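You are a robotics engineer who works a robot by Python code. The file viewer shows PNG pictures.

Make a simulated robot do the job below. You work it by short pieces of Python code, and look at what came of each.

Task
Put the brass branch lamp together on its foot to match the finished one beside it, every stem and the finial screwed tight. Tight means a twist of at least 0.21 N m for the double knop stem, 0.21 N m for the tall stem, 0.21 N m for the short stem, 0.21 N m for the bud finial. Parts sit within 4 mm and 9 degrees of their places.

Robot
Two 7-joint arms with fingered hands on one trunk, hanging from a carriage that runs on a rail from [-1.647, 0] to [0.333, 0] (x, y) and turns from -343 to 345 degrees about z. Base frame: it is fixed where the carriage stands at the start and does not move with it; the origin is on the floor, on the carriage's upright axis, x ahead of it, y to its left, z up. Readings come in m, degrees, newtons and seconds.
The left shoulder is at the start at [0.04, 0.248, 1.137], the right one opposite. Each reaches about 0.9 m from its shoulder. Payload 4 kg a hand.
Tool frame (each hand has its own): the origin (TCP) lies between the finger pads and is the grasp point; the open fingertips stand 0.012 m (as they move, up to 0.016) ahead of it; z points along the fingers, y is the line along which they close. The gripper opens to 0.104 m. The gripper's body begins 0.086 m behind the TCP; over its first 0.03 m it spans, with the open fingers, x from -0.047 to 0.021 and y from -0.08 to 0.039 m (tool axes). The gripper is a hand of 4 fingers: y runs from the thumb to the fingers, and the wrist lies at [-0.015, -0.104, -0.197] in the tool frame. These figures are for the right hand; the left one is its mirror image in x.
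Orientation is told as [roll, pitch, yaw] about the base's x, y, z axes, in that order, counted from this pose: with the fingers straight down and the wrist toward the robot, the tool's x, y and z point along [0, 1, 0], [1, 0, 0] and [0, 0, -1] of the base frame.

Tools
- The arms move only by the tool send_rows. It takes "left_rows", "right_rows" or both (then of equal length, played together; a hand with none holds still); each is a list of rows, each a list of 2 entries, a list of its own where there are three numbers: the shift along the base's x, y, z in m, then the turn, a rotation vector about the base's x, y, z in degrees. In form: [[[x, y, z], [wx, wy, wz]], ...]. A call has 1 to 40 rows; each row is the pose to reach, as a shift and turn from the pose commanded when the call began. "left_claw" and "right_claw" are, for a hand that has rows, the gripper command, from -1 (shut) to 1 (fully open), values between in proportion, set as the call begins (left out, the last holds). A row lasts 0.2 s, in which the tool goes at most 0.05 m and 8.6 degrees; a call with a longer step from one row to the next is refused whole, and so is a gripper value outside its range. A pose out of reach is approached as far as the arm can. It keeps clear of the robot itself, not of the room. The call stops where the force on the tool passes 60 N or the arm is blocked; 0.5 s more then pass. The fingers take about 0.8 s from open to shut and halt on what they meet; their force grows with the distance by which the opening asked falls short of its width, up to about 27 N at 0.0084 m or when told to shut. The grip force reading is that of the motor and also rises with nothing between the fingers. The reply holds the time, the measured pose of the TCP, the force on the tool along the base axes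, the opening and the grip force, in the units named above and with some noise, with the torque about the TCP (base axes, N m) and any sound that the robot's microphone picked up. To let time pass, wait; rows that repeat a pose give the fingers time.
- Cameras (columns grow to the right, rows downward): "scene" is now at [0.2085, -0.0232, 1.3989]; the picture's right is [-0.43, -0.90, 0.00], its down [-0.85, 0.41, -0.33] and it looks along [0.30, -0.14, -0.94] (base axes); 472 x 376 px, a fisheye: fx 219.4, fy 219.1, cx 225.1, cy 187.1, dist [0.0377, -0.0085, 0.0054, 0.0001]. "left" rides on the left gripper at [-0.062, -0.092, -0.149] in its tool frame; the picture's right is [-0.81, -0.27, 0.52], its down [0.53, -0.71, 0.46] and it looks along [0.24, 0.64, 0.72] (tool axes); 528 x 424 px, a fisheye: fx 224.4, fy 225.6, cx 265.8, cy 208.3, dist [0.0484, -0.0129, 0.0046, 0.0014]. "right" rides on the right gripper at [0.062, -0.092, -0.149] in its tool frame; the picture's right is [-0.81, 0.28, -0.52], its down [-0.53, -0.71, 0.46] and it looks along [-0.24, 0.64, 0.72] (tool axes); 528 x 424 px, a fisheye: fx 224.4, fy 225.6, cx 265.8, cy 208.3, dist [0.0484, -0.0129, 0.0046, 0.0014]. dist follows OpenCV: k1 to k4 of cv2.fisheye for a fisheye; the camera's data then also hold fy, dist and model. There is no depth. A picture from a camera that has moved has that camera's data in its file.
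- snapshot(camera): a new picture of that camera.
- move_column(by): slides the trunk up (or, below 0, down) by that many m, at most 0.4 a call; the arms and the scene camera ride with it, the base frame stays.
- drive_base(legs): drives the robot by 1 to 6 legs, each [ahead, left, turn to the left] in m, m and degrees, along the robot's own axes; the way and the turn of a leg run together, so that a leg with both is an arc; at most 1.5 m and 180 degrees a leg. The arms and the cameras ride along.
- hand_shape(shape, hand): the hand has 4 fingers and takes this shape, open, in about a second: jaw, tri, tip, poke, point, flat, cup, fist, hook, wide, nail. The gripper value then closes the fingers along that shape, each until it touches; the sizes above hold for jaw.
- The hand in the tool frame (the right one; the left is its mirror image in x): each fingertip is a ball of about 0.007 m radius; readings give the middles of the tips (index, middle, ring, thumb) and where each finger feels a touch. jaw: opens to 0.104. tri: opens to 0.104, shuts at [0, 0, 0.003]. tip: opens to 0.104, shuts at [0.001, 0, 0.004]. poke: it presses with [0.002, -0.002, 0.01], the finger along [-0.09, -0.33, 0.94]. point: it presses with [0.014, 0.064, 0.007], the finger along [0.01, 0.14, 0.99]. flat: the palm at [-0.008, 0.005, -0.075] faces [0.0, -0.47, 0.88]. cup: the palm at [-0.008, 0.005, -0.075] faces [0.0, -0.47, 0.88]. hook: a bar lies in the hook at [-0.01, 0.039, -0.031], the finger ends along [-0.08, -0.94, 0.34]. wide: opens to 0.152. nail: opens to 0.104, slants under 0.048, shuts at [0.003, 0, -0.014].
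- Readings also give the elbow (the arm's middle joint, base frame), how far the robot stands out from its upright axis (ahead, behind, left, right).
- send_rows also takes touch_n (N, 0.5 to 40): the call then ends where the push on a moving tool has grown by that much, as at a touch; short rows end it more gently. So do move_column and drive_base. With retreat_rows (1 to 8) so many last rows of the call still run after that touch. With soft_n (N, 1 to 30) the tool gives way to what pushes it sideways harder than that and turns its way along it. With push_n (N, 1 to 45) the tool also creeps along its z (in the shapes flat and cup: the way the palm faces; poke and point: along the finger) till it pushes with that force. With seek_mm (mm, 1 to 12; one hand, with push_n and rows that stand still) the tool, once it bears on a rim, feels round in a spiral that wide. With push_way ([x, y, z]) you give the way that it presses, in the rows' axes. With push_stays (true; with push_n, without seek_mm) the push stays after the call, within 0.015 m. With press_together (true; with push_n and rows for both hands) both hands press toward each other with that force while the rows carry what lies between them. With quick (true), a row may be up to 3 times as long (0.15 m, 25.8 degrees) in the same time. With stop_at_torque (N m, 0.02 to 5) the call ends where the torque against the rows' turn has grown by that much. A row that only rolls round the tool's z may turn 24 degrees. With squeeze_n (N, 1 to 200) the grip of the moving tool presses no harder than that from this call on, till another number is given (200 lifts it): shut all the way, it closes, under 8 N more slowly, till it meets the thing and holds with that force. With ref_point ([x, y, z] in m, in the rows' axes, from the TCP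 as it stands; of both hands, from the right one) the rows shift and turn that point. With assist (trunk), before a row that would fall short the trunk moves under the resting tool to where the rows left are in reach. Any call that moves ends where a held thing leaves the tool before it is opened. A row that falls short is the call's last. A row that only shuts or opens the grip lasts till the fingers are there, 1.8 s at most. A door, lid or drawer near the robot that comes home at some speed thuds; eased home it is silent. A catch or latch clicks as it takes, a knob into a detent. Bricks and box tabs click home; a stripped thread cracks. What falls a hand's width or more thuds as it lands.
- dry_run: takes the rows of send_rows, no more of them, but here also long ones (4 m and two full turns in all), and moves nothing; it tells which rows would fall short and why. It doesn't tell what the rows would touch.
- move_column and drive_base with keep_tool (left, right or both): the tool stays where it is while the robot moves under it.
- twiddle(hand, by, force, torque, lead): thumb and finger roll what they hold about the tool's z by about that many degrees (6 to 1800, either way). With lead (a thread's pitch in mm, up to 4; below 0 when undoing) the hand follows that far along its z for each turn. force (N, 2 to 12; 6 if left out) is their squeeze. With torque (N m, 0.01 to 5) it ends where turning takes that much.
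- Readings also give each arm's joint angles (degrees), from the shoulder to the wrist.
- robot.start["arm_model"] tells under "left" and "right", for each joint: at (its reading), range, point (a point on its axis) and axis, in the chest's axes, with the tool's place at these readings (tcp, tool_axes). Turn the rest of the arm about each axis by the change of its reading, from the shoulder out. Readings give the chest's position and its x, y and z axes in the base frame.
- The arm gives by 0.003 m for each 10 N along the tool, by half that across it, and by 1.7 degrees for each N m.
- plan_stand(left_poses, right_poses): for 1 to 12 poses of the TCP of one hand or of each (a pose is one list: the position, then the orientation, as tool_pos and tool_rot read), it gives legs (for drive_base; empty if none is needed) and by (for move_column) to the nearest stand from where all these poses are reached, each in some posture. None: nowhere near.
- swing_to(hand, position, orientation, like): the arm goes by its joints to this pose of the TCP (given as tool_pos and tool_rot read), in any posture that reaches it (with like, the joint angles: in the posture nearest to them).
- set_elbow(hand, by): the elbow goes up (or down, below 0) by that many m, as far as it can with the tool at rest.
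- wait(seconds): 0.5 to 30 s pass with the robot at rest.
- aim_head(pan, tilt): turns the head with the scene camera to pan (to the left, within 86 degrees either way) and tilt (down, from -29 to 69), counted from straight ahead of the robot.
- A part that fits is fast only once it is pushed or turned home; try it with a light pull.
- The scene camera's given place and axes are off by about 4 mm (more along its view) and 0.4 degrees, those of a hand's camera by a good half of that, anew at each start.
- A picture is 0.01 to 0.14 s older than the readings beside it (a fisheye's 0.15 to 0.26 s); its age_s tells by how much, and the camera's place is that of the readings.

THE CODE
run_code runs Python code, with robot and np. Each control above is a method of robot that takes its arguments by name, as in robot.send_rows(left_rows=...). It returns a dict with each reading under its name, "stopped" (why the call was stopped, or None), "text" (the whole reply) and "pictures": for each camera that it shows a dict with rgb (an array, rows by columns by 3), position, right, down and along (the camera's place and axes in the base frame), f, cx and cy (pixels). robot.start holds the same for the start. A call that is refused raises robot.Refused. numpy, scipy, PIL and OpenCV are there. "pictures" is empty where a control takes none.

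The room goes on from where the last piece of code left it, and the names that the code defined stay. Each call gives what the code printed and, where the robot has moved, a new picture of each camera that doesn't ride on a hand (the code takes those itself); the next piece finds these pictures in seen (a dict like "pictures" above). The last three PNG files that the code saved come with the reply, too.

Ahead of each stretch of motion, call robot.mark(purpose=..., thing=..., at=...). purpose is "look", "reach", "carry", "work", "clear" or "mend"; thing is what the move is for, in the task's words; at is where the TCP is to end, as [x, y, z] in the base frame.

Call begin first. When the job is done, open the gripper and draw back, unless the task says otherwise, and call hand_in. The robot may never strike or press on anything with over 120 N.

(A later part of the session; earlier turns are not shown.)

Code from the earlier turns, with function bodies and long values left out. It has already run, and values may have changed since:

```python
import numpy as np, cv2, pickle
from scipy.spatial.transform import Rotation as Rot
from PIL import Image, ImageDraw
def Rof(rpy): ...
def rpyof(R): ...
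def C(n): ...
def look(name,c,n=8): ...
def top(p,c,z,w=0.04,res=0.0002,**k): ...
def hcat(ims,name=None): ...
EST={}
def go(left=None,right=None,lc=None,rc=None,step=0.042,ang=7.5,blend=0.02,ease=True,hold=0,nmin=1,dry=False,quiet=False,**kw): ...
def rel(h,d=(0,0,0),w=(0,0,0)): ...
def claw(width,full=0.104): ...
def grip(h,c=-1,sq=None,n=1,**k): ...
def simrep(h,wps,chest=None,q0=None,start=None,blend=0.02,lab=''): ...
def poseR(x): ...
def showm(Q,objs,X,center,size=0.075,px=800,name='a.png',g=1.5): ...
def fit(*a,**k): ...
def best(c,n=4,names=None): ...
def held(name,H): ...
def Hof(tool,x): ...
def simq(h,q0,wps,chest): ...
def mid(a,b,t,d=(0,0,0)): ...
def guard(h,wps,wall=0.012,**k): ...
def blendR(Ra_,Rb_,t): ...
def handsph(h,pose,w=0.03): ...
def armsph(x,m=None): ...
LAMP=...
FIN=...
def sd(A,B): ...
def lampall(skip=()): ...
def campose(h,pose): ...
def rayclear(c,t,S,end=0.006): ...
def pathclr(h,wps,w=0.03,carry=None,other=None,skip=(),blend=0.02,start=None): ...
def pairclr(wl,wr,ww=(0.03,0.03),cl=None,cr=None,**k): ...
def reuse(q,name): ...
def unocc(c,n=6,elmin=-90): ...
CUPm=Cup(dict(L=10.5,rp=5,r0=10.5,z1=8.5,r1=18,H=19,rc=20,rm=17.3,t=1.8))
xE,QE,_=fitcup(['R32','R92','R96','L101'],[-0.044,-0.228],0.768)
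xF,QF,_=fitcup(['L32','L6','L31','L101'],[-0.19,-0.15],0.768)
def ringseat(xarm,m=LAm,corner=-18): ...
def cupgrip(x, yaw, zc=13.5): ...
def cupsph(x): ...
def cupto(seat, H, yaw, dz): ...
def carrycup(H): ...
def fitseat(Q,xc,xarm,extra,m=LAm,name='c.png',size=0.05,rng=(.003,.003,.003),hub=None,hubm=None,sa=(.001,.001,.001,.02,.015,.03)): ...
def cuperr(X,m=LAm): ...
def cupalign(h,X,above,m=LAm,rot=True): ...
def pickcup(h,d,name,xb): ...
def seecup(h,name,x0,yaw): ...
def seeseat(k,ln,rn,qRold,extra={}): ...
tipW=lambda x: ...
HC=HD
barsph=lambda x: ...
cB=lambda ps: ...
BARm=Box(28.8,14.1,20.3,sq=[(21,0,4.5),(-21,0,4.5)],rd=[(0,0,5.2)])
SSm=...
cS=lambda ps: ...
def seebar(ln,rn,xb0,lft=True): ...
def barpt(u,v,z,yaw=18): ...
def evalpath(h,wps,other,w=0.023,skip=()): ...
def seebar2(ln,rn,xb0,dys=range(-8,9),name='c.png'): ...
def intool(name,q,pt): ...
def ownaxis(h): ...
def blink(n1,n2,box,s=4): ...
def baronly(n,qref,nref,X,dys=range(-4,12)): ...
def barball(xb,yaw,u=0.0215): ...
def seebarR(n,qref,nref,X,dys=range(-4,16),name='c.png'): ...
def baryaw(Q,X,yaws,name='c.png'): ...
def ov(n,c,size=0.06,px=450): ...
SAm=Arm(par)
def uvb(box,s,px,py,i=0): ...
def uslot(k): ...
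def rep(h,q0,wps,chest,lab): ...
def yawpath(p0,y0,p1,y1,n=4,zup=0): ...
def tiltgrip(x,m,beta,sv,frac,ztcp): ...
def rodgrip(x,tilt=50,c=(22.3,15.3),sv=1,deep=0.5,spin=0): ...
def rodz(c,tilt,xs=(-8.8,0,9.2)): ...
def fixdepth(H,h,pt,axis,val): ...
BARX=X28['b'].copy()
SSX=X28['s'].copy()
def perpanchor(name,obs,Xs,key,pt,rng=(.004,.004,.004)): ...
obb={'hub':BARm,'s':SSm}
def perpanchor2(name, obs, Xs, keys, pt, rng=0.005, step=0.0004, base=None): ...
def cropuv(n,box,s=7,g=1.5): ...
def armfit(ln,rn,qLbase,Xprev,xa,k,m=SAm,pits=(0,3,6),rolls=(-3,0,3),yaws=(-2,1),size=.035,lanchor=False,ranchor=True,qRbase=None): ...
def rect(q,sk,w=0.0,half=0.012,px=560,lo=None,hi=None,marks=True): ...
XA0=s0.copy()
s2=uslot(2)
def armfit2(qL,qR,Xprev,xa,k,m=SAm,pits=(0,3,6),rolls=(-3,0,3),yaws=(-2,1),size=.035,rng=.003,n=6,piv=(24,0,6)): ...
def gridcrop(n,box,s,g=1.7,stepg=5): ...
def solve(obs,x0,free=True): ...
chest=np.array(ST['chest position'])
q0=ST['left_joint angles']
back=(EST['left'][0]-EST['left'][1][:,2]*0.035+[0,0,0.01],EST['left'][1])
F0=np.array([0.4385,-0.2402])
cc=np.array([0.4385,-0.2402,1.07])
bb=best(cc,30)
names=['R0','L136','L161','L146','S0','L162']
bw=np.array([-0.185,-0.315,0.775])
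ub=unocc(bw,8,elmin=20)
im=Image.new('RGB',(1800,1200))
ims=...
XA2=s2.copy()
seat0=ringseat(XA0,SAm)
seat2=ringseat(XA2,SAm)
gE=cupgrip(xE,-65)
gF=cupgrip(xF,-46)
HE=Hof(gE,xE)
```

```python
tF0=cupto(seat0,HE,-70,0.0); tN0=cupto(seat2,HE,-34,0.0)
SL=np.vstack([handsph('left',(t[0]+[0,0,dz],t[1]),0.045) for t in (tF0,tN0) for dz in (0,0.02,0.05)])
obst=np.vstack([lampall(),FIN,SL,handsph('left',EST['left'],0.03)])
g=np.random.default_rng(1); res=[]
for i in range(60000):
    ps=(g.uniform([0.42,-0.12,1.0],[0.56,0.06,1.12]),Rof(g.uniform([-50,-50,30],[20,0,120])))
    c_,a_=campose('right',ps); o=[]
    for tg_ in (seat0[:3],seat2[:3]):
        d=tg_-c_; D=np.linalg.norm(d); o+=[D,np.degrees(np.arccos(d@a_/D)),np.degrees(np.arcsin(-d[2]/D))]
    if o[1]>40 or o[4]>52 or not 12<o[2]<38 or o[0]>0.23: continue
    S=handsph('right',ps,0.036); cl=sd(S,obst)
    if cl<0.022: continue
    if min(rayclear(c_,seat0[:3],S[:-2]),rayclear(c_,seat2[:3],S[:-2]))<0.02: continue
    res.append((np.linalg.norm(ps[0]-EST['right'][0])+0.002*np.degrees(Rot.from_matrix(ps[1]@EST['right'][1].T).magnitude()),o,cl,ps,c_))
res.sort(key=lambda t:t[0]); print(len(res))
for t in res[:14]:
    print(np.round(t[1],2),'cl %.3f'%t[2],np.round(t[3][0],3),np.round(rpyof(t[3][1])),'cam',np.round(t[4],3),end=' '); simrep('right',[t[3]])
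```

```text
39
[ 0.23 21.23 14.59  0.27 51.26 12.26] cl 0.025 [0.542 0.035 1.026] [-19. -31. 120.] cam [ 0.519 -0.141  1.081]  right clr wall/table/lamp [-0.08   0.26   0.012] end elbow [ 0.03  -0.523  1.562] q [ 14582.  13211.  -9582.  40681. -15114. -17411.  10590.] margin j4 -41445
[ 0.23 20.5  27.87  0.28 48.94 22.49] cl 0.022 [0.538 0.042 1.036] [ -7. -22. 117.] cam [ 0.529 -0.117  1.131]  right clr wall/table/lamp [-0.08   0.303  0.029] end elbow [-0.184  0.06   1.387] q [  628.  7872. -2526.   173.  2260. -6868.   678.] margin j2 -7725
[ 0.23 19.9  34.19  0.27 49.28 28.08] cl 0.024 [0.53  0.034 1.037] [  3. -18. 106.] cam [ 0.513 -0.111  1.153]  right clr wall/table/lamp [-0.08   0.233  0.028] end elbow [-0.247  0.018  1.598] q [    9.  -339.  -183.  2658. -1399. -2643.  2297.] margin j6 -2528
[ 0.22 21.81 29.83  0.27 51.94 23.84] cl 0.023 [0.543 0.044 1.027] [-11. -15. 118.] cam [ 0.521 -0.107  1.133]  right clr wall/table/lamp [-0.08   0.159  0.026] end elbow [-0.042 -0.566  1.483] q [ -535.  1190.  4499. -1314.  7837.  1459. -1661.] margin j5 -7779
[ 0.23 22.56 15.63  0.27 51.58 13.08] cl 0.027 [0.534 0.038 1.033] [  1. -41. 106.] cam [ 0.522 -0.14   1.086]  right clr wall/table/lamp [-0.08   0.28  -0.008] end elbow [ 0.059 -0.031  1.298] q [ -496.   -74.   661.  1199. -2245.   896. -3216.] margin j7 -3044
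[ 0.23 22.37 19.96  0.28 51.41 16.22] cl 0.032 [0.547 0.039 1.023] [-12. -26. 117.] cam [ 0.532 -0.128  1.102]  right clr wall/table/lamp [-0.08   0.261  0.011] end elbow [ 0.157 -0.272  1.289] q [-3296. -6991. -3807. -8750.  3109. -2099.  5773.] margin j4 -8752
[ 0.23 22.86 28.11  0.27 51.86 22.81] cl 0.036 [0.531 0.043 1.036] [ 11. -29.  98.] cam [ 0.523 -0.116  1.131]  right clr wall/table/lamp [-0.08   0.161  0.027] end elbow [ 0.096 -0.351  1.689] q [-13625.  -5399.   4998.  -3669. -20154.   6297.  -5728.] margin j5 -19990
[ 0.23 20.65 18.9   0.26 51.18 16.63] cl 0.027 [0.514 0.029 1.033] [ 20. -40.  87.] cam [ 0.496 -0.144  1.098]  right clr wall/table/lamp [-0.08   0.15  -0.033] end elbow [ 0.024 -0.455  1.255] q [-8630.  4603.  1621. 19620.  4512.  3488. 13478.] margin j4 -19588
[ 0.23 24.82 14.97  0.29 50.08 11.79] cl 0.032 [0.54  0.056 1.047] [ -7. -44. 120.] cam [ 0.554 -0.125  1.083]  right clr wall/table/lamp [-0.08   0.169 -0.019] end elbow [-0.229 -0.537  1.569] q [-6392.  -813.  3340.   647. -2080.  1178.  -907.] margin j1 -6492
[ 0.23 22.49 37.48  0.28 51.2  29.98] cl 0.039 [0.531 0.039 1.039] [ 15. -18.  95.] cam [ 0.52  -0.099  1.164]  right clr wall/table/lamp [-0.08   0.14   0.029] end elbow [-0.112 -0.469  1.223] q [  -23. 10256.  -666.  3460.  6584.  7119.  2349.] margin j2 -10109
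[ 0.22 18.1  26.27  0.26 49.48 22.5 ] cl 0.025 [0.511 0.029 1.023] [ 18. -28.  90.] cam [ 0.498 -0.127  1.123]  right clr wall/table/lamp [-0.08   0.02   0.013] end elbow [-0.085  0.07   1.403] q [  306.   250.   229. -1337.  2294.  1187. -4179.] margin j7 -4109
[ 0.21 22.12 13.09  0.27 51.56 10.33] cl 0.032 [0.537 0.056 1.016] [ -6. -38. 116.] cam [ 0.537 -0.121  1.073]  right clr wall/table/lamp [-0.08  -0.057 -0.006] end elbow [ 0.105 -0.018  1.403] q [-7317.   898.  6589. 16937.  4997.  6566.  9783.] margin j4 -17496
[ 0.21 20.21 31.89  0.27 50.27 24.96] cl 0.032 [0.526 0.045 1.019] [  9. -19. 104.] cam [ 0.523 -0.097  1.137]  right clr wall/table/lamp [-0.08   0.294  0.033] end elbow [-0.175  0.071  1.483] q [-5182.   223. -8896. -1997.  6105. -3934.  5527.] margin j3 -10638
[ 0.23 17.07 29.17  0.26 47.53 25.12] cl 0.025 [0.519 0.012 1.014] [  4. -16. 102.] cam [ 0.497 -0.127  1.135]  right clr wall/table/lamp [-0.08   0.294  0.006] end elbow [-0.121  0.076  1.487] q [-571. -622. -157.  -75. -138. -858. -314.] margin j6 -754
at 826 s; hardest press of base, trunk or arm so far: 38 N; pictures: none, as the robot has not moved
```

```python
g=np.random.default_rng(2); res=[]
for i in range(120000):
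    ps=(g.uniform([0.3,-0.16,0.96],[0.5,0.06,1.12]),Rof(g.uniform([-40,-55,-30],[40,0,100])))
    c_,a_=campose('right',ps); o=[]
    for tg_ in (seat0[:3],seat2[:3]):
        d=tg_-c_; D=np.linalg.norm(d); o+=[D,np.degrees(np.arccos(d@a_/D)),np.degrees(np.arcsin(-d[2]/D))]
    if o[1]>40 or o[4]>50 or not 10<o[2]<38 or o[0]>0.25: continue
    S=handsph('right',ps,0.036); cl=sd(S,obst)
    if cl<0.02: continue
    if min(rayclear(c_,seat0[:3],S[:-2]),rayclear(c_,seat2[:3],S[:-2]))<0.015: continue
    res.append((np.linalg.norm(ps[0]-EST['right'][0])+0.002*np.degrees(Rot.from_matrix(ps[1]@EST['right'][1].T).magnitude()),o,cl,ps,c_))
res.sort(key=lambda t:t[0]); print(len(res))
for t in res[:14]:
    print(np.round(t[1],2),'cl %.3f'%t[2],np.round(t[3][0],3),np.round(rpyof(t[3][1])),'cam',np.round(t[4],3),end=' '); simrep('right',[t[3]])
```

```text
137
[ 0.25 20.32 21.09  0.18 49.28 29.32] cl 0.022 [ 0.464 -0.061  1.016] [-15. -15.  70.] cam [ 0.329 -0.143  1.114]  right clr wall/table/lamp [0.025 0.303 0.004] end elbow [ 0.063 -0.348  1.211] q [ 31.  21. -41.  75.  67. -42. -59.] margin j2 30
[ 0.21 14.51 32.27  0.25 45.73 26.  ] cl 0.028 [0.494 0.027 1.   ] [ 26. -13.  91.] cam [ 0.504 -0.1    1.135]  right clr wall/table/lamp [-0.08   0.238  0.032] end elbow [-0.201 -0.482  1.253] q [ 3694. -1924.  7141. 13547.  2081. -2374. -9928.] margin j4 -13403
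[ 0.23 16.55 29.37  0.25 47.72 26.55] cl 0.028 [0.497 0.001 1.01 ] [ 26. -17.  77.] cam [ 0.477 -0.133  1.137]  right clr wall/table/lamp [-0.08   0.085  0.011] end elbow [-0.2    0.064  1.498] q [ -5875.   3614.  13007.   -719.   2964.  10612. -16167.] margin j7 -15995
[ 0.2  17.8  16.7   0.26 48.82 12.94] cl 0.035 [0.497 0.06  1.006] [ 36. -35.  87.] cam [ 0.526 -0.107  1.082]  right clr wall/table/lamp [-0.08   0.106  0.013] end elbow [-0.195 -0.016  1.679] q [ 1505. -2499.  4890.  -425.  6845. -2658.  2046.] margin j5 -7561
[ 0.25 16.29 22.53  0.27 46.25 20.92] cl 0.021 [ 0.495 -0.005  1.02 ] [ 37. -26.  70.] cam [ 0.482 -0.161  1.119]  right clr wall/table/lamp [-0.04   0.233 -0.06 ] end elbow [ 0.032 -0.206  1.178] q [-1374.    -3.   906.  -354.  1323.  -804.   -85.] margin j1 -1376
[ 0.22 14.49 29.73  0.26 45.79 24.72] cl 0.024 [0.488 0.024 1.006] [ 37. -16.  78.] cam [ 0.501 -0.113  1.131]  right clr wall/table/lamp [-0.08  -0.06   0.019] end elbow [ 0.044 -0.163  1.194] q [-7593. -3103.  5855. -9963.  4163.  -108.  6830.] margin j1 -12922
[ 0.19 13.84 10.89  0.24 47.71  8.77] cl 0.024 [0.484 0.056 0.989] [ 34. -37.  87.] cam [ 0.506 -0.114  1.061]  right clr wall/table/lamp [-0.08   0.079 -0.032] end elbow [ 0.093 -0.49   1.526] q [-3021. -1053.  2252.  3707.  3953. -7459. -4678.] margin j6 -9300
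[ 0.19 13.85 37.9   0.24 48.05 28.62] cl 0.021 [0.478 0.05  0.998] [ 34. -10.  84.] cam [ 0.498 -0.07   1.138]  right clr wall/table/lamp [-0.08  -0.021  0.016] end elbow [-0.109 -0.489  1.685] q [ 1423.   -12.  4887.   368.  1007. -1741.    39.] margin j3 -4740
[ 0.25 17.92 36.87  0.26 47.4  35.12] cl 0.028 [ 0.494 -0.023  1.029] [25. -9. 68.] cam [ 0.457 -0.134  1.173]  right clr wall/table/lamp [-0.067  0.091  0.017] end elbow [ 0.119 -0.039  1.544] q [-1187.   139.  6541. -1351.    89.  1399. -6110.] margin j3 -6813
[ 0.24 16.36 37.45  0.25 46.98 34.46] cl 0.022 [ 0.486 -0.007  1.024] [33. -8. 65.] cam [ 0.465 -0.123  1.168]  right clr wall/table/lamp [-0.08   0.303  0.013] end elbow [ 0.154 -0.109  1.35 ] q [-1914.  -172. -5130.  1444. -9393.  1362. 13610.] margin j7 -13513
[ 0.24 20.98 12.49  0.14 43.05 21.73] cl 0.022 [ 0.435 -0.057  0.99 ] [-27. -10.  69.] cam [ 0.28  -0.112  1.076]  right clr wall/table/lamp [0.039 0.282 0.03 ] end elbow [ 0.011 -0.331  1.176] q [ 19.  18. -37.  85.  37. -38. -49.] margin j2 30
[ 0.2  16.84 25.7   0.25 48.24 20.75] cl 0.037 [0.496 0.029 0.988] [ 32. -17.  84.] cam [ 0.507 -0.108  1.113]  right clr wall/table/lamp [-0.08   0.033 -0.06 ] end elbow [ 0.145 -0.146  1.629] q [ 1068.  -942.  7373. 14956.  -688. -2131. -2366.] margin j4 -15090
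[ 0.23 24.32 19.36  0.16 48.41 27.98] cl 0.024 [ 0.456 -0.059  0.984] [-20.  -1.  78.] cam [ 0.329 -0.128  1.102]  right clr wall/table/lamp [0.04  0.303 0.028] end elbow [ 0.081 -0.333  1.22 ] q [ 35.  19. -48.  72.  55. -47. -58.] margin j2 30
[ 0.24 17.07 30.61  0.24 48.76 30.09] cl 0.024 [ 0.484 -0.013  1.018] [ 34. -15.  60.] cam [ 0.446 -0.142  1.146]  right clr wall/table/lamp [-0.08   0.287 -0.018] end elbow [-0.141  0.075  1.485] q [ 2782.  -988. -1060. -1754.  -917.   162. -1523.] margin j1 -2684
at 826 s; hardest press of base, trunk or arm so far: 38 N; pictures: none, as the robot has not moved
```

```python
g=np.random.default_rng(3); res=[]
for i in range(60000):
    ps=(g.uniform([0.33,-0.13,0.98],[0.45,-0.04,1.06]),Rof(g.uniform([-35,-40,0],[20,0,75])))
    c_,a_=campose('right',ps); o=[]
    for tg_ in (seat0[:3],seat2[:3]):
        d=tg_-c_; D=np.linalg.norm(d); o+=[D,np.degrees(np.arccos(d@a_/D)),np.degrees(np.arcsin(-d[2]/D))]
    if o[1]>40 or o[4]>48 or not 10<o[2]<38 or o[0]>0.29: continue
    S=handsph('right',ps,0.036); cl=sd(S,obst)
    if cl<0.025: continue
    if min(rayclear(c_,seat0[:3],S[:-2]),rayclear(c_,seat2[:3],S[:-2]))<0.012: continue
    res.append((o[0],o,cl,ps,c_))
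res.sort(key=lambda t:t[0]); print(len(res))
for t in res[:14]:
    print(np.round(t[1],2),'cl %.3f'%t[2],np.round(t[3][0],3),np.round(rpyof(t[3][1])),'cam',np.round(t[4],3),end=' '); simrep('right',[t[3]])
```

```text
4481
[ 0.21 24.84 32.36  0.15 46.28 48.97] cl 0.029 [ 0.424 -0.05   0.982] [10. -0. 40.] cam [ 0.329 -0.082  1.139]  right clr wall/table/lamp [0.051 0.303 0.031] end elbow [ 0.064 -0.321  1.202] q [ 30.  16. -40.  74.  47. -54. -11.] margin j2 30
[ 0.22 25.46 36.97  0.16 47.33 57.28] cl 0.025 [ 0.417 -0.049  0.999] [19. -2. 18.] cam [ 0.321 -0.068  1.157]  right clr wall/table/lamp [0.056 0.278 0.033] end elbow [ 0.012 -0.295  1.168] q [ 19.  11. -26.  84.  30. -55.   9.] margin j2 30
[ 0.22 26.36 26.43  0.15 46.29 42.31] cl 0.030 [ 0.428 -0.063  0.982] [-3. -2. 51.] cam [ 0.313 -0.094  1.124]  right clr wall/table/lamp [0.043 0.303 0.035] end elbow [ 0.057 -0.329  1.201] q [ 29.  18. -41.  77.  43. -53. -23.] margin j2 30
[ 0.23 22.55 31.62  0.17 46.98 45.84] cl 0.026 [ 0.435 -0.054  0.998] [ 6. -5. 46.] cam [ 0.329 -0.099  1.144]  right clr wall/table/lamp [0.041 0.303 0.023] end elbow [ 0.067 -0.332  1.208] q [ 31.  18. -41.  75.  52. -51. -20.] margin j2 30
[ 0.23 26.27 34.39  0.16 47.11 55.73] cl 0.025 [ 0.426 -0.069  1.012] [-5. -1. 41.] cam [ 0.306 -0.073  1.154]  right clr wall/table/lamp [0.048 0.296 0.035] end elbow [ 0.04  -0.315  1.186] q [ 25.  15. -35.  86.  26. -60. -10.] margin j2 30
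[ 0.23 28.37 29.25  0.15 45.59 47.91] cl 0.028 [ 0.41  -0.067  0.985] [10. -4. 29.] cam [ 0.304 -0.086  1.136]  right clr wall/table/lamp [0.047 0.283 0.033] end elbow [ 0.013 -0.317  1.173] q [ 19.  15. -30.  84.  33. -54.  -2.] margin j2 30
[ 0.23 24.92 21.19  0.14 42.16 37.82] cl 0.025 [ 0.42  -0.06   0.981] [-12.  -4.  55.] cam [ 0.287 -0.089  1.107]  right clr wall/table/lamp [0.044 0.292 0.035] end elbow [ 0.031 -0.325  1.184] q [ 24.  17. -39.  83.  33. -50. -27.] margin j2 30
[ 0.23 20.65 18.15  0.13 45.75 32.88] cl 0.026 [ 0.428 -0.042  0.989] [  8. -23.  35.] cam [ 0.284 -0.093  1.096]  right clr wall/table/lamp [0.05  0.255 0.005] end elbow [-0.012 -0.313  1.162] q [ 14.  14. -28.  82.  48. -32. -26.] margin j2 30
[ 0.23 24.3  33.57  0.16 44.9  52.08] cl 0.031 [ 0.421 -0.06   1.001] [ 5. -2. 38.] cam [ 0.314 -0.083  1.152]  right clr wall/table/lamp [0.045 0.301 0.035] end elbow [ 0.044 -0.326  1.191] q [ 26.  17. -36.  82.  38. -56.  -8.] margin j2 30
[ 0.23 22.66 25.41  0.15 47.04 40.58] cl 0.032 [ 0.427 -0.049  0.989] [ 14. -13.  34.] cam [ 0.308 -0.1    1.123]  right clr wall/table/lamp [0.042 0.278 0.011] end elbow [ 0.024 -0.33   1.182] q [ 22.  17. -33.  79.  51. -42. -15.] margin j2 30
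[ 0.23 24.4  33.36  0.18 45.58 46.53] cl 0.035 [ 0.427 -0.061  0.995] [12. -1. 42.] cam [ 0.336 -0.102  1.152]  right clr wall/table/lamp [0.039 0.303 0.014] end elbow [ 0.071 -0.334  1.212] q [ 33.  19. -41.  73.  54. -55. -15.] margin j2 30
[ 0.23 24.04 24.7   0.17 44.81 35.84] cl 0.027 [ 0.435 -0.059  0.98 ] [-2. -3. 63.] cam [ 0.328 -0.117  1.121]  right clr wall/table/lamp [0.04  0.302 0.014] end elbow [ 0.081 -0.333  1.219] q [ 35.  19. -46.  70.  60. -52. -40.] margin j2 30
[ 0.23 24.92 32.8   0.16 46.75 51.58] cl 0.030 [ 0.428 -0.066  1.008] [-2. -3. 43.] cam [ 0.31  -0.084  1.15 ]  right clr wall/table/lamp [0.045 0.301 0.035] end elbow [ 0.044 -0.325  1.191] q [ 26.  17. -36.  84.  34. -56. -13.] margin j2 30
[ 0.23 25.55 35.16  0.17 46.35 51.31] cl 0.042 [ 0.422 -0.063  1.001] [12. -1. 32.] cam [ 0.326 -0.09   1.158]  right clr wall/table/lamp [0.043 0.303 0.034] end elbow [ 0.046 -0.329  1.193] q [ 26.  17. -35.  80.  43. -56.  -3.] margin j2 30
at 826 s; hardest press of base, trunk or arm so far: 38 N; pictures: none, as the robot has not moved
```

```python
vR3=(np.array([0.42,-0.065,1.0]),Rof([-3,-6,42]))
c_,a_=campose('right',vR3); print(np.round(c_,3),[round(float(np.degrees(np.arccos((t-c_)@a_/np.linalg.norm(t-c_))))) for t in(seat0[:3],seat2[:3])],sd(handsph('right',vR3,0.036),obst))
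wR=[mid(EST['right'],vR3,0.5,(0.015,0,0.012)),vR3]; guard('right',wR); pathclr('right',wR,w=0.036)
pE=(gE[0]+[0,0,0.035],gE[1])
back=(EST['left'][0]-EST['left'][1][:,2]*0.03+[0,0,0.008],EST['left'][1])
wL=[back,(np.array([0.19,-0.01,1.03]),blendR(back[1],gE[1],0.45)),(np.array([0.0,-0.18,0.87]),gE[1]),pE]
simrep('left',wL); pathclr('left',wL,w=0.03,blend=0.012); pathclr('left',wL,w=0.03,blend=0.012,skip=('ua2',))
pairclr(wL,wR,ww=(0.04,0.036),blend=0.012); go(left=wL,right=wR,blend=0.012,dry=True);
```

```text
[ 0.294 -0.085  1.135] [25, 44] 0.025327233359148833
right clr [0.045 0.29  0.035] q [ 22.  17. -35.  86.  31. -53. -13.] elb [ 0.024 -0.326  1.18 ] margin j2 30 min|j6| 38
right hand-lamp/fin/zmin[/load-lamp/zmin][/other] [0.038 0.06  0.987] at [0.32 0.07 0.99]
 left clr wall/table/lamp [0.203 0.147 0.262] end elbow [-0.202  0.168  1.16 ] q [-18.  -9. -59.  71. -21. -34.  -1.] margin j2 14
left hand-lamp/fin/zmin[/load-lamp/zmin][/other] [0.01  0.149 0.809] at [0.02 0.   0.99]
left hand-lamp/fin/zmin[/load-lamp/zmin][/other] [0.019 0.149 0.809] at [0.   0.   0.99]
15 rows; hand-hand [ 47  57  80 103 122 132 148 167 188 213 238 255 276 302 312]
15 rows: every row is in reach
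left fingertips at the last pose, as now bent (base frame): [[-0.049, -0.24, 0.815], [-0.033, -0.232, 0.815], [-0.024, -0.214, 0.885], [-0.049, -0.218, 0.816]]
right fingertips at the last pose, as now bent (base frame): [[0.432, -0.041, 0.999], [0.445, -0.054, 1.0], [0.424, -0.09, 1.057], [0.4, -0.082, 0.995]]
at 826 s; hardest press of base, trunk or arm so far: 38 N; pictures: scene
```

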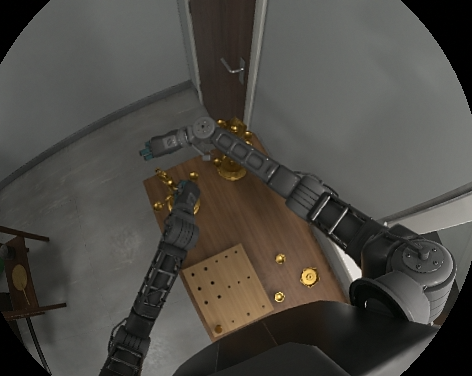

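```python
pathclr('left',wL,w=0.046,blend=0.012,skip=('ua2',))
robot.mark(purpose='clear',thing='second short arm',at=[float(v) for v in back[0]])
r=grip('left',claw(0.03),n=2)
robot.mark(purpose='reach',thing='cup for the far short arm',at=[float(v) for v in gE[0]])
r=go(left=wL,right=wR,blend=0.012,lc=claw(0.046),hold=1)
xb=seecup('left','L184',xE,7)
look('R184','right'); hcat([ov('R184',np.array([0.36,0.035,1.03]),0.11,900)],'b.png');
```

```text
left hand-lamp/fin/zmin[/load-lamp/zmin][/other] [0.022 0.142 0.809] at [0.   0.   0.99]
t 827.8 stopped: None chest [-0.1571, -0.0008, 1.464]
  left [0.3293, 0.023, 1.0305] [50.2, 4.6, -66.2] F [-0.5, -0.8, 0.3] T [0.02, -0.03, 0.02] w 0.0295 g 0.1 tri q [5.8, 17.0, -48.3, 108.3, -18.6, -53.2, -25.2] elb [-0.0615, 0.3227, 1.1498]
  > left_mean force: [0.07, -0.11, 0.39]
  > left joints allow a turn about the tool's z of: [130.0, -70.0]
  tips [[-0.0085, 0.0224, 0.0043], [0.0084, 0.0223, 0.0039], [0.0252, -0.007, -0.0557], [-0.0005, -0.0227, 0.0033]]
t 831.6 stopped: None chest [-0.1571, -0.0008, 1.4645]
  left [-0.0453, -0.2309, 0.8193] [-0.4, 0.3, -65.2] F [-0.3, 0.0, 0.2] T [0.0, 0.03, 0.0] w 0.0442 g 0.1 tri q [-8.0, -5.1, -72.4, 70.8, -18.9, -37.5, 15.6] elb [-0.1516, 0.1881, 1.1484]
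  right [0.4197, -0.0636, 1.0005] [-2.9, -6.3, 41.8] F [-0.3, 0.6, 0.5] T [0.0, 0.0, -0.02] w 0.0362 g 0.1 tri q [22.8, 17.9, -36.6, 86.2, 32.2, -51.8, -11.2] elb [0.0226, -0.3307, 1.1848]
  > left joints allow a turn about the tool's z of: [50.0, -10.0]
  > right joints allow a turn about the tool's z of: [70.0, -100.0]
  a [-0.0449 -0.2307  0.768 ] tilt [-0.   0.   5.8] sd [1.4 1.4 0.3] [0.1 0.1 1.3]
  pts [(0, 'a', 100, 0.3)]
sil [-0.0456 -0.2301  0.7691] [-0.   0.   4.5] n [95] bias px -0.82 rms 0.31
[-1.   1.2 49.7] 5.770721704841881
[-1.4  0.4 49.7] 4.538911677340713
at 832 s; hardest press of base, trunk or arm so far: 38 N; pictures: scene, c.png, b.png
```

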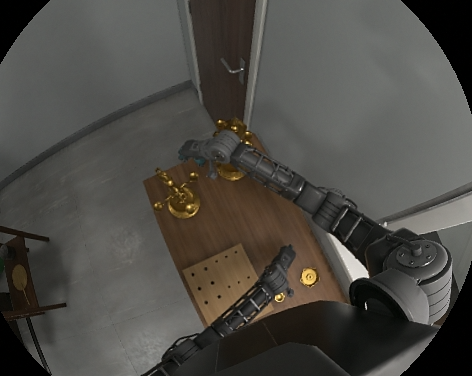

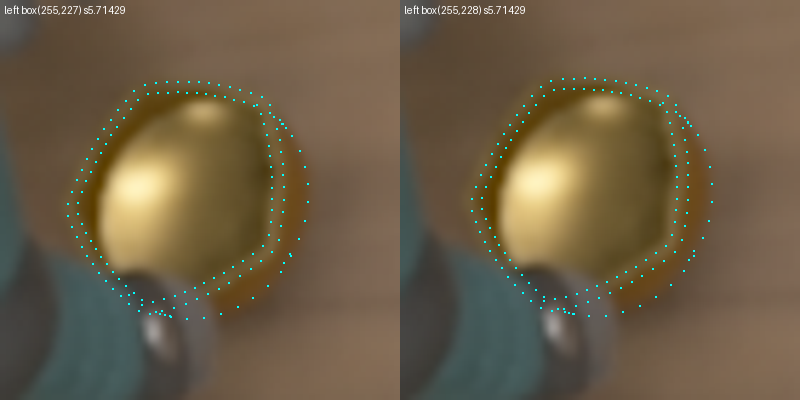

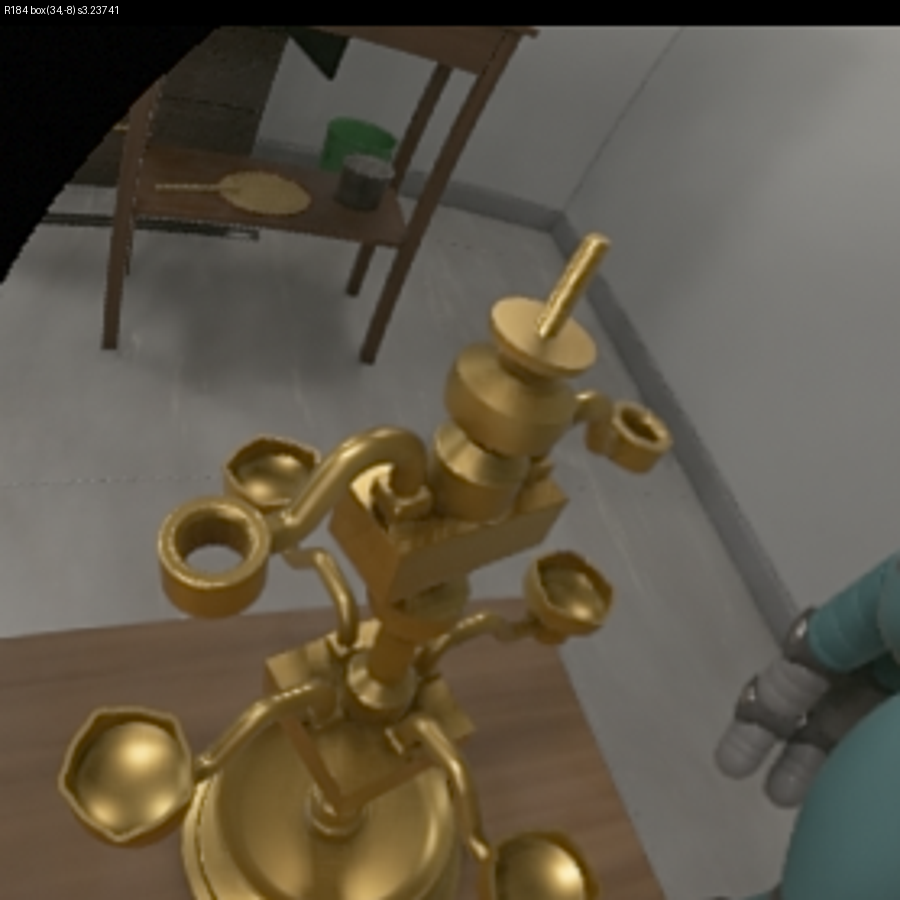

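```python
ok,HC=pickcup('left',(-1.1,0.3,34.0),'L185',xb); print(ok,HC)
xh=held('L185',HC); showm([C('L185')],{'a':CUPm},{'a':xh},xh[:3]+[0,0,.008],size=0.035,px=600,name='c.png');
```

```text
t 834.2 stopped: None chest [-0.1571, -0.0008, 1.4637]
  left [-0.0457, -0.23, 0.7851] [-0.4, 0.2, -65.2] F [0.7, 0.4, 0.3] T [0.0, -0.02, -0.01] w 0.0322 g 5.6 tri q [-3.0, -6.8, -77.8, 61.6, -20.4, -32.7, 25.2] elb [-0.1272, 0.1815, 1.1451]
  > left_mean force: [0.08, 0.2, -0.12]
  > left_touch: [[-0.0078, 0.0188, 0.0039], [0.0049, 0.0201, 0.0042], -, [-0.0003, -0.0184, 0.0026]]
  > left joints allow a turn about the tool's z of: [30.0, 0.0]
  tips [[-0.0093, 0.0241, 0.0034], [0.0077, 0.0239, 0.0046], [0.0246, -0.0074, -0.0601], [0.0003, -0.0236, 0.002]]
[-1.1  0.9] 24.6
sil [-0.0454 -0.2322  0.7691] [-0.   0.   5.3] n [41] bias px -0.25 rms 0.3
[-0.4  1.7 17. ]
True (array([-0.0007,  0.0008,  0.0173]), array([[ 0.9422,  0.3349, -0.0079],
       [ 0.3349, -0.9423, -0.0052],
       [-0.0092,  0.0022, -1.    ]]))
at 834 s; hardest press of base, trunk or arm so far: 38 N; pictures: scene, c.png
```

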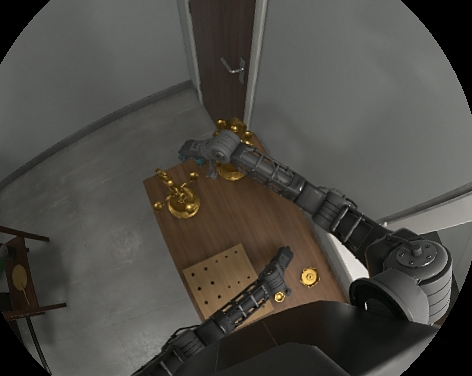

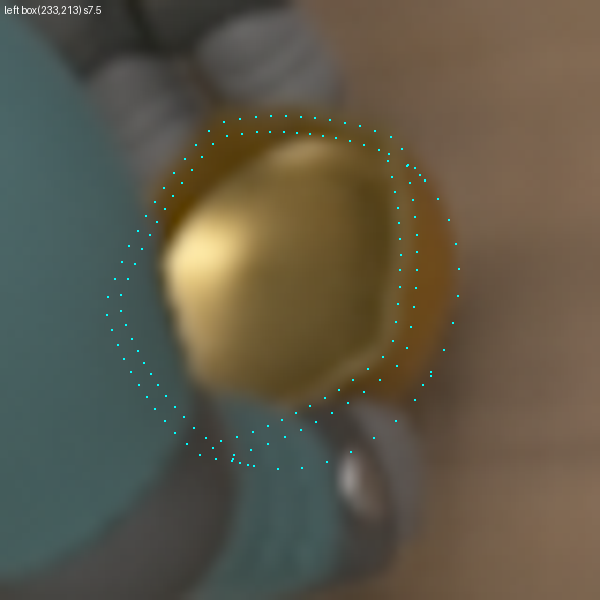

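```python
Xb={'hub':BARX,'s':SSX}
qV=perpanchor2('R184',obb,Xb,('hub','s'),np.array([0.373,0.039,1.03]))
obA={'a':SAm,'n':SAm,'hub':BARm,'s':SSm}; XA={'a':XA0,'n':XA2,'hub':BARX,'s':SSX}
XA,(qV,)=fit([qV],obA,XA,{'a':[.0005,.0005,.0004,.02,.02,.03],'n':[.0005,.0005,.0004,.02,.02,.03],'hub':[.0003,.0003,.0003,.003,.003,.005],'s':[.0003,.0003,.0003,.003,.003]},ws=(3,2,1.5,1.2),vs=(.002,.15))
showm([qV],obA,XA,np.array([0.355,0.03,1.03]),size=0.075,px=1000,name='c.png')
print(np.round((qV['position']-C('R184')['position'])*1e3,1))
seat0=ringseat(XA['a'],SAm); seat2=ringseat(XA['n'],SAm); print(np.round(seat0,4),np.round(seat2,4))
tF=cupto(seat0,HC,-70,0.017); print(np.round(tF[0],4),np.round(rpyof(tF[1]),1))
wL=[rel('left',(0,0,0.035)),(np.array([0.19,0.04,0.99]),blendR(EST['left'][1],tF[1],0.5)),(np.array([0.335,0.125,1.075]),tF[1]),(tF[0]+[-0.01,0.018,0.015],tF[1]),tF]
simrep('left',wL); pathclr('left',wL,w=0.032,carry=carrycup(HC),other=handsph('right',EST['right'],0.036),blend=0.02)
```

```text
R184 shift [ 1.6 -1.5 -0.5] score 538
  a [0.3925 0.0467 1.012 ] tilt [ 0.2  1.3 19.9] sd [0.4 0.4 0.3] [0.8 0.6 0.5]
  n [0.3525 0.0323 1.0118] tilt [  0.7  -0.7 199.2] sd [0.3 0.4 0.3] [0.7 0.5 0.5]
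  hub [0.3726 0.0397 0.9918] tilt [-0.  -0.  20.2] sd [0.2 0.2 0.3] [0.2 0.2 0.2]
  s [0.3732 0.0388 1.0118] tilt [ 0.1 -0.2  0. ] sd [0.2 0.3 0.2] [0.2 0.1 0. ]
  pts [(0, 'a', 77, 0.34), (0, 'n', 121, 0.27), (0, 'hub', 112, 0.21), (0, 's', 128, 0.35)]
[ 1.  -2.4  0.6]
[0.4382 0.0631 1.0233 0.003  0.0218 0.0331] [ 0.3067  0.0163  1.0232  0.0125 -0.0129 -3.1206]
[0.4395 0.064  1.0576] [ -1.6   0.9 -68.6]
 left clr wall/table/lamp [0.2   0.113 0.298] end elbow [0.128 0.36  1.281] q [ 50.  25. -59.  72.  75. -59. -37.] margin j2 16
left hand-lamp/fin/zmin[/load-lamp/zmin][/other] [ 0.018  0.195  0.774 -0.     0.758  0.042] at [0.89 1.   0.   1.   0.   1.  ]
at 834 s; hardest press of base, trunk or arm so far: 38 N; pictures: c.png
```

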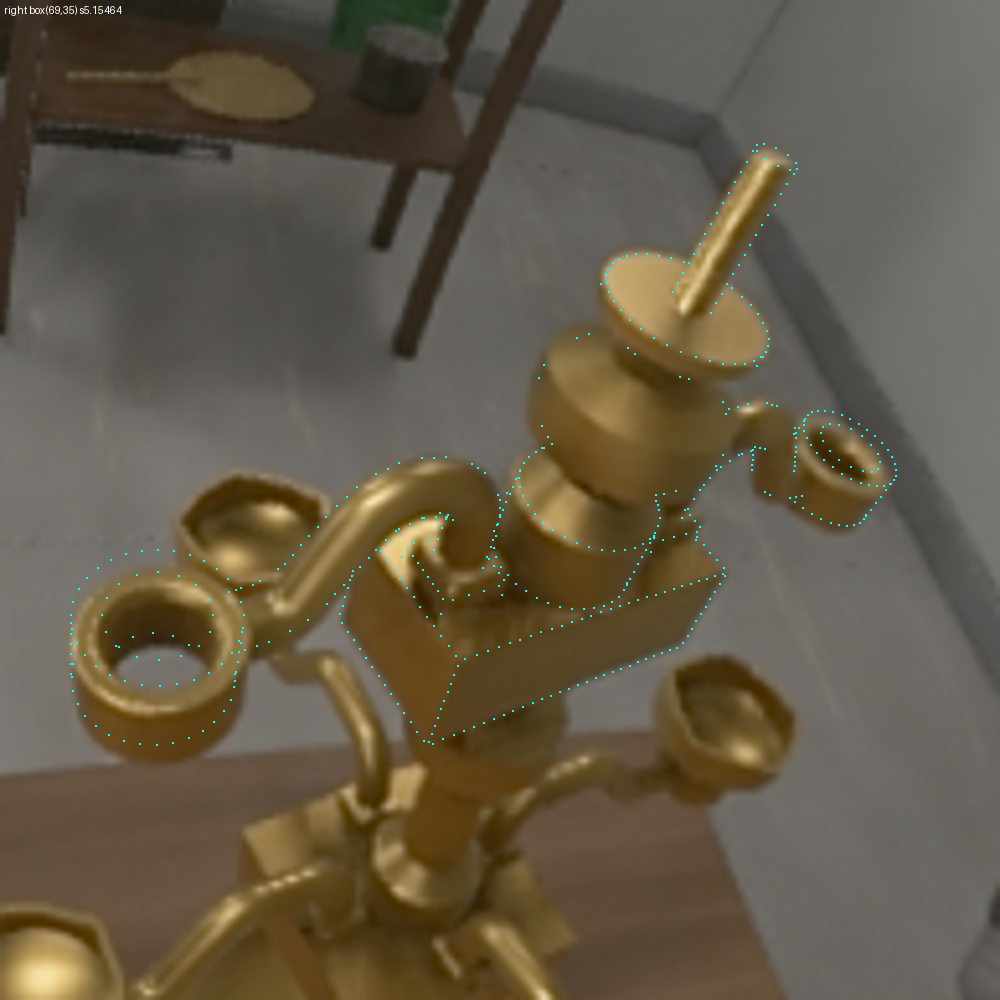

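```python
wL=[rel('left',(0,0,0.035)),(np.array([0.19,0.045,0.99]),blendR(EST['left'][1],tF[1],0.5)),(np.array([0.335,0.135,1.075]),tF[1]),(tF[0]+[-0.008,0.028,0.016],tF[1]),tF]
pathclr('left',wL,w=0.032,carry=carrycup(HC),other=handsph('right',EST['right'],0.036),blend=0.02,skip=('ua0',))
robot.mark(purpose='carry',thing='cup onto the far short arm',at=[float(v) for v in tF[0]-[0,0,0.017]])
r=go(left=wL,lc=-1,squeeze_n=9,hold=1,step=0.038)
look('L186','left'); look('R186','right')
qL=perpanchor2('L186',obb,Xb,('hub','s'),np.array([0.39,0.045,1.03])); qR=reuse(qV,'R186')
xc=held('L186',HC); xc[:3]+=qL['position']-C('L186')['position']
X38,Q38=fitseat([qL,qR],xc,XA['a'],{'s':(SSm,SSX)},m=SAm,hub=BARX,hubm=BARm,size=0.04)
```

```text
left hand-lamp/fin/zmin[/load-lamp/zmin][/other] [0.028 0.195 0.774 0.035 0.758 0.042] at [0.88 0.99 0.   0.99 0.   0.99]
t 839.2 stopped: None chest [-0.1572, -0.0008, 1.4636]
  left [0.4419, 0.0651, 1.0571] [-1.3, 1.1, -68.3] F [0.4, 0.0, -1.6] T [0.03, 0.02, -0.03] w 0.0316 g 8.5 tri q [52.3, 26.1, -62.4, 72.3, 76.8, -57.6, -35.5] elb [0.132, 0.3677, 1.2913]
  > left_touch: [[-0.0077, 0.0178, 0.004], [0.0059, 0.0194, 0.0045], -, [-0.0016, -0.0179, 0.0026]]
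  > left joints allow a turn about the tool's z of: [50.0, -170.0]
L186 shift [ 3.3 -1.1  1.2] score 574
  c [0.4424 0.0636 1.0405] tilt [2.2 0.6 3.1] sd [0.5 0.5 0.5] [0.8 0.8 1.2]
  a [0.3923 0.0473 1.0121] tilt [ 0.1  2.3 20.6] sd [0.4 0.5 0.5] [0.8 0.5 0.4]
  hub [0.3729 0.0393 0.9918] tilt [-0.  -0.  19.4] sd [0.4 0.4 0.4] [0.2 0.2 0.3]
  s [0.373  0.039  1.0117] tilt [ 0.  -0.2  0. ] sd [1. 1. 1.] [0. 0. 0.]
  pts [(0, 'c', 43, 0.3), (0, 'a', 124, 0.36), (0, 'hub', 117, 0.43), (1, 'c', 62, 0.37), (1, 'a', 51, 0.31), (1, 'hub', 104, 0.39)]
cup tip off (u,v,w) [ 3.7 -1.7  8.2] world [ 4.4 -0.3  8. ] axis [-2.3 -1.4] corner 0.5
at 839 s; hardest press of base, trunk or arm so far: 38 N; pictures: scene, c.png
```

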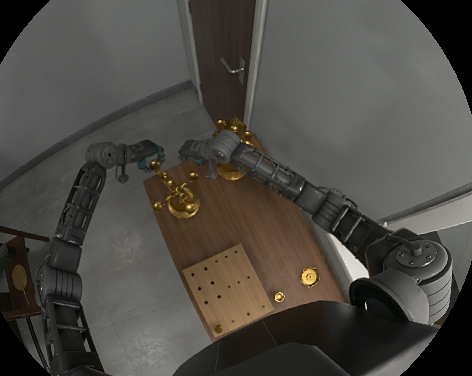

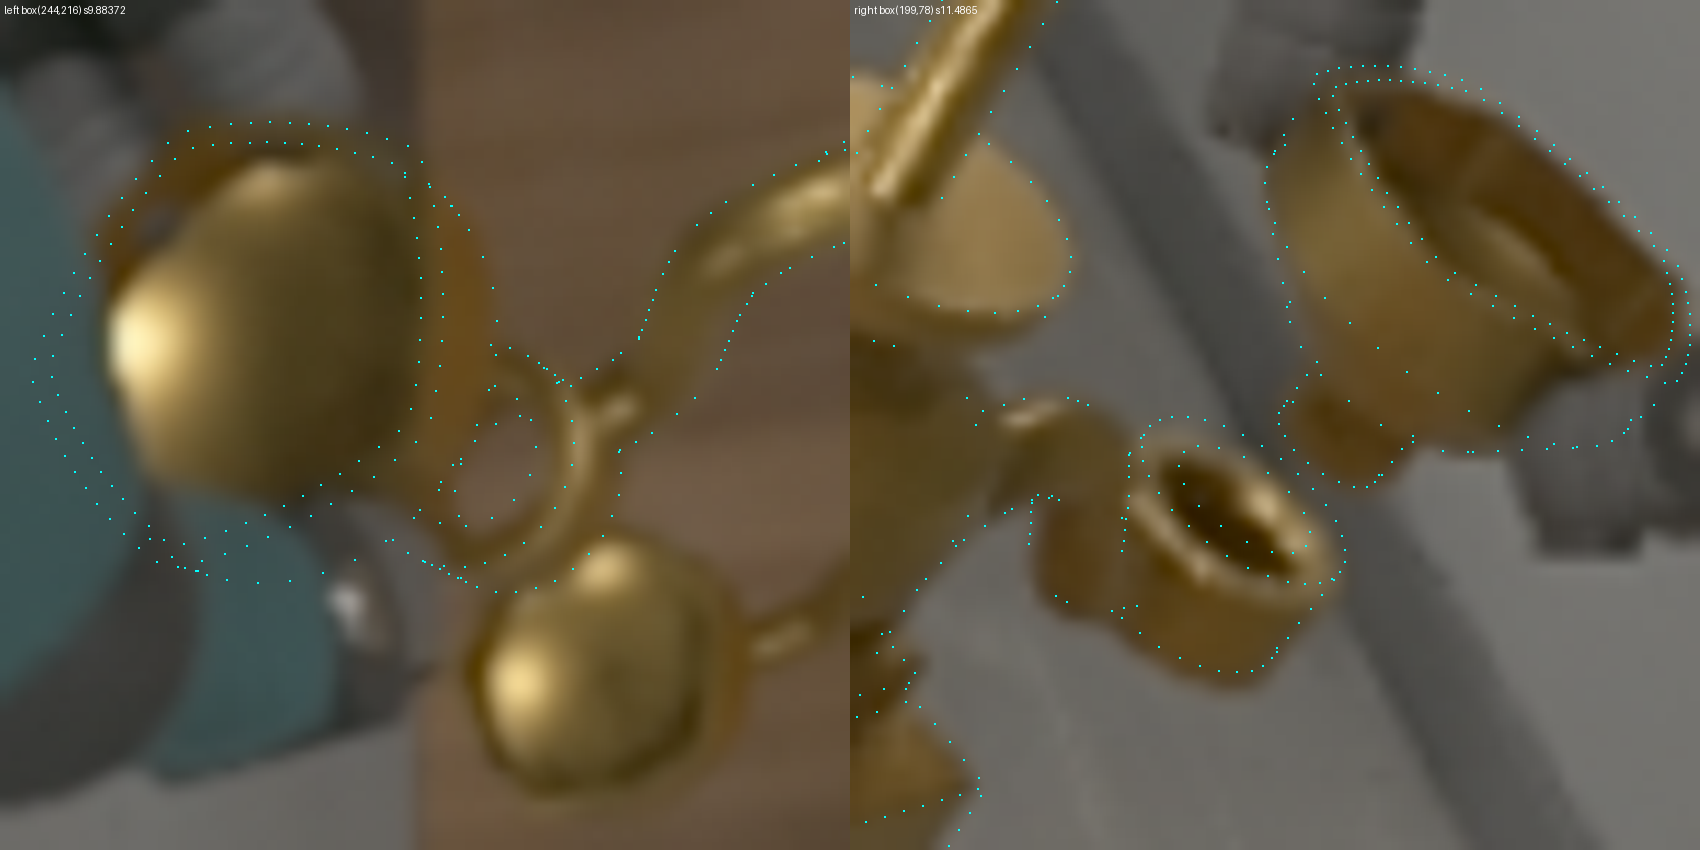

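```python
t,xe=cupalign('left',X38,0.003,m=SAm)
t=(t[0],blendR(EST['left'][1],t[1],0.7)); ax=poseR(ringseat(X38['a'],SAm))[:,2]; ax=(ax+[0,0,1])/np.linalg.norm(ax+[0,0,1])
print(np.round(t[0]-EST['left'][0],4))
z0=r['left_tool_pos'][2]
go(left=[t],step=0.004,hold=0,quiet=True)
r=go(left=[(t[0]-ax*0.0165,t[1])],step=0.0017,ease=False,touch_n=1.5); print('sank from the look',z0-r['left_tool_pos'][2])
look('R187','right'); look('L187','left'); s_=ringseat(X38['a'],SAm)
qR=reuse(Q38[1],'R187'); showm([qR],{'c':CUPm,'a':SAm},{'c':s_,'a':X38['a']},s_[:3]+[0,0,.005],size=0.035,px=700,name='c.png');
```

```text
cup tip off (u,v,w) [ 3.7 -1.7  8.2] world [ 4.4 -0.3  8. ] axis [-2.3 -1.4] corner 0.5
[-0.0035  0.0013 -0.0051]
t 843.2 stopped: stopped in row 10 (left hand): the force on the tool changed by as much as was asked; the commanded pose now lies on the row's line, as far along as the tool got chest [-0.1571, -0.0008, 1.4636]
  left [0.4373, 0.0654, 1.037] [-3.0, -0.1, -68.3] F [0.3, -0.1, 0.2] T [-0.05, 0.01, 0.01] w 0.0317 g 9.4 tri q [50.2, 25.4, -61.4, 69.7, 79.0, -56.2, -39.1] elb [0.1264, 0.3632, 1.2822]
  > left_touch: [[-0.0078, 0.0172, 0.0042], [0.0062, 0.0193, 0.0039], -, [-0.0004, -0.0181, 0.0039]]
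  > left joints allow a turn about the tool's z of: [50.0, -170.0]
  > stopped in row 10 (left hand): the force on the tool changed by as much as was asked; the commanded pose now lies on the row's line, as far along as the tool got
sank from the look 0.020100000000000007
at 844 s; hardest press of base, trunk or arm so far: 38 N; pictures: scene, c.png
```

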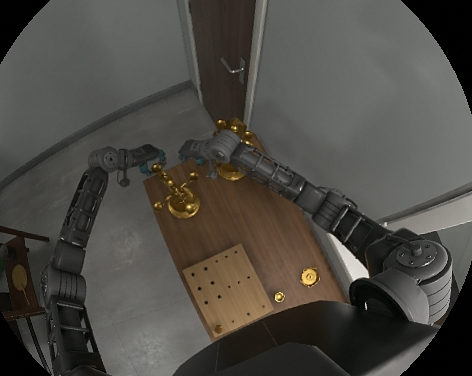

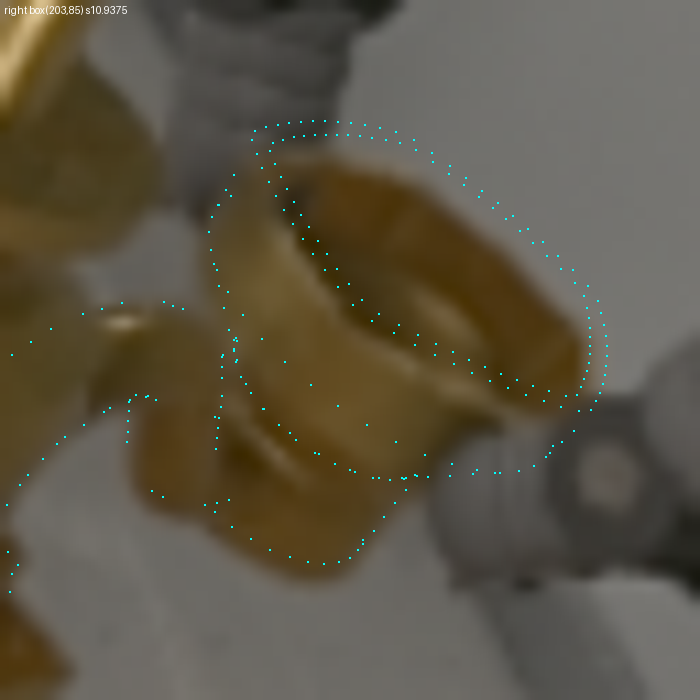

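```python
XC0=s_.copy(); XC0[2]-=0.0015; LAMP['uc0']=cupsph(XC0)
pF=(gF[0]+[0,0,0.035],gF[1]); up=rel('left',(0,0.002,0.035))
wL=[up,(np.array([0.345,0.14,1.09]),blendR(up[1],gF[1],0.2)),(np.array([0.12,0.04,0.99]),blendR(up[1],gF[1],0.6)),(np.array([-0.15,-0.125,0.86]),gF[1]),pF]
simrep('left',wL); pathclr('left',wL,w=0.046,other=handsph('right',EST['right'],0.036),blend=0.015,skip=('uc0',)); 
robot.mark(purpose='clear',thing='cup on the far short arm',at=[float(v) for v in up[0]])
r=grip('left',claw(0.046),n=2)
robot.mark(purpose='reach',thing='cup for the near short arm',at=[float(v) for v in gF[0]])
r=go(left=wL,blend=0.015,hold=1)
xb=seecup('left','L188',xF,26)
look('R188','right'); hcat([ov('R188',np.array([0.37,0.035,1.03]),0.10,900)],'b.png');
```

```text
left clr wall/table/lamp [0.267 0.148 0.295] end elbow [-0.233  0.258  1.159] q [-21.   7. -84.  79. -56. -49.  63.] margin j4 17
left hand-lamp/fin/zmin[/load-lamp/zmin][/other] [0.013 0.18  0.81  0.031] at [0.   0.   0.99 0.  ]
t 845.4 stopped: None chest [-0.1571, -0.0008, 1.4636]
  left [0.4372, 0.0655, 1.0367] [-3.0, -0.1, -68.3] F [0.4, 0.2, 0.6] T [0.0, 0.01, 0.01] w 0.0463 g 0.0 tri q [50.2, 25.4, -61.5, 69.7, 79.0, -56.2, -39.1] elb [0.1264, 0.3632, 1.2822]
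  > left_mean force: [0.08, -0.06, 0.35]
  > left joints allow a turn about the tool's z of: [50.0, -170.0]
  tips [[-0.0079, 0.0304, 0.0036], [0.0097, 0.0319, 0.0037], [0.0246, -0.0069, -0.0559], [0.0011, -0.0317, 0.0027]]
t 850.3 stopped: None chest [-0.1558, -0.0, 1.4631]
  left [-0.1878, -0.1489, 0.8202] [0.1, 0.1, -46.3] F [0.0, 0.0, -0.7] T [-0.02, 0.0, -0.02] w 0.0463 g 0.0 tri q [-21.2, 7.3, -84.1, 79.4, -56.0, -48.8, 63.0] elb [-0.2316, 0.2593, 1.1589]
  > left joints allow a turn about the tool's z of: [110.0, -40.0]
  a [-0.1915 -0.1539  0.7689] tilt [-0.   0.  28.1] sd [1.5 1.4 0.3] [0.1 0.1 1.9]
  pts [(0, 'a', 101, 0.26)]
sil [-0.1924 -0.1536  0.769 ] [-0.  0. 33.] n [105] bias px -0.91 rms 0.32
[-5.7  1.8 51.8] 28.144059197557862
[-6.1  0.9 51.8] 33.04476689960517
at 850 s; hardest press of base, trunk or arm so far: 38 N; pictures: scene, c.png, b.png
```

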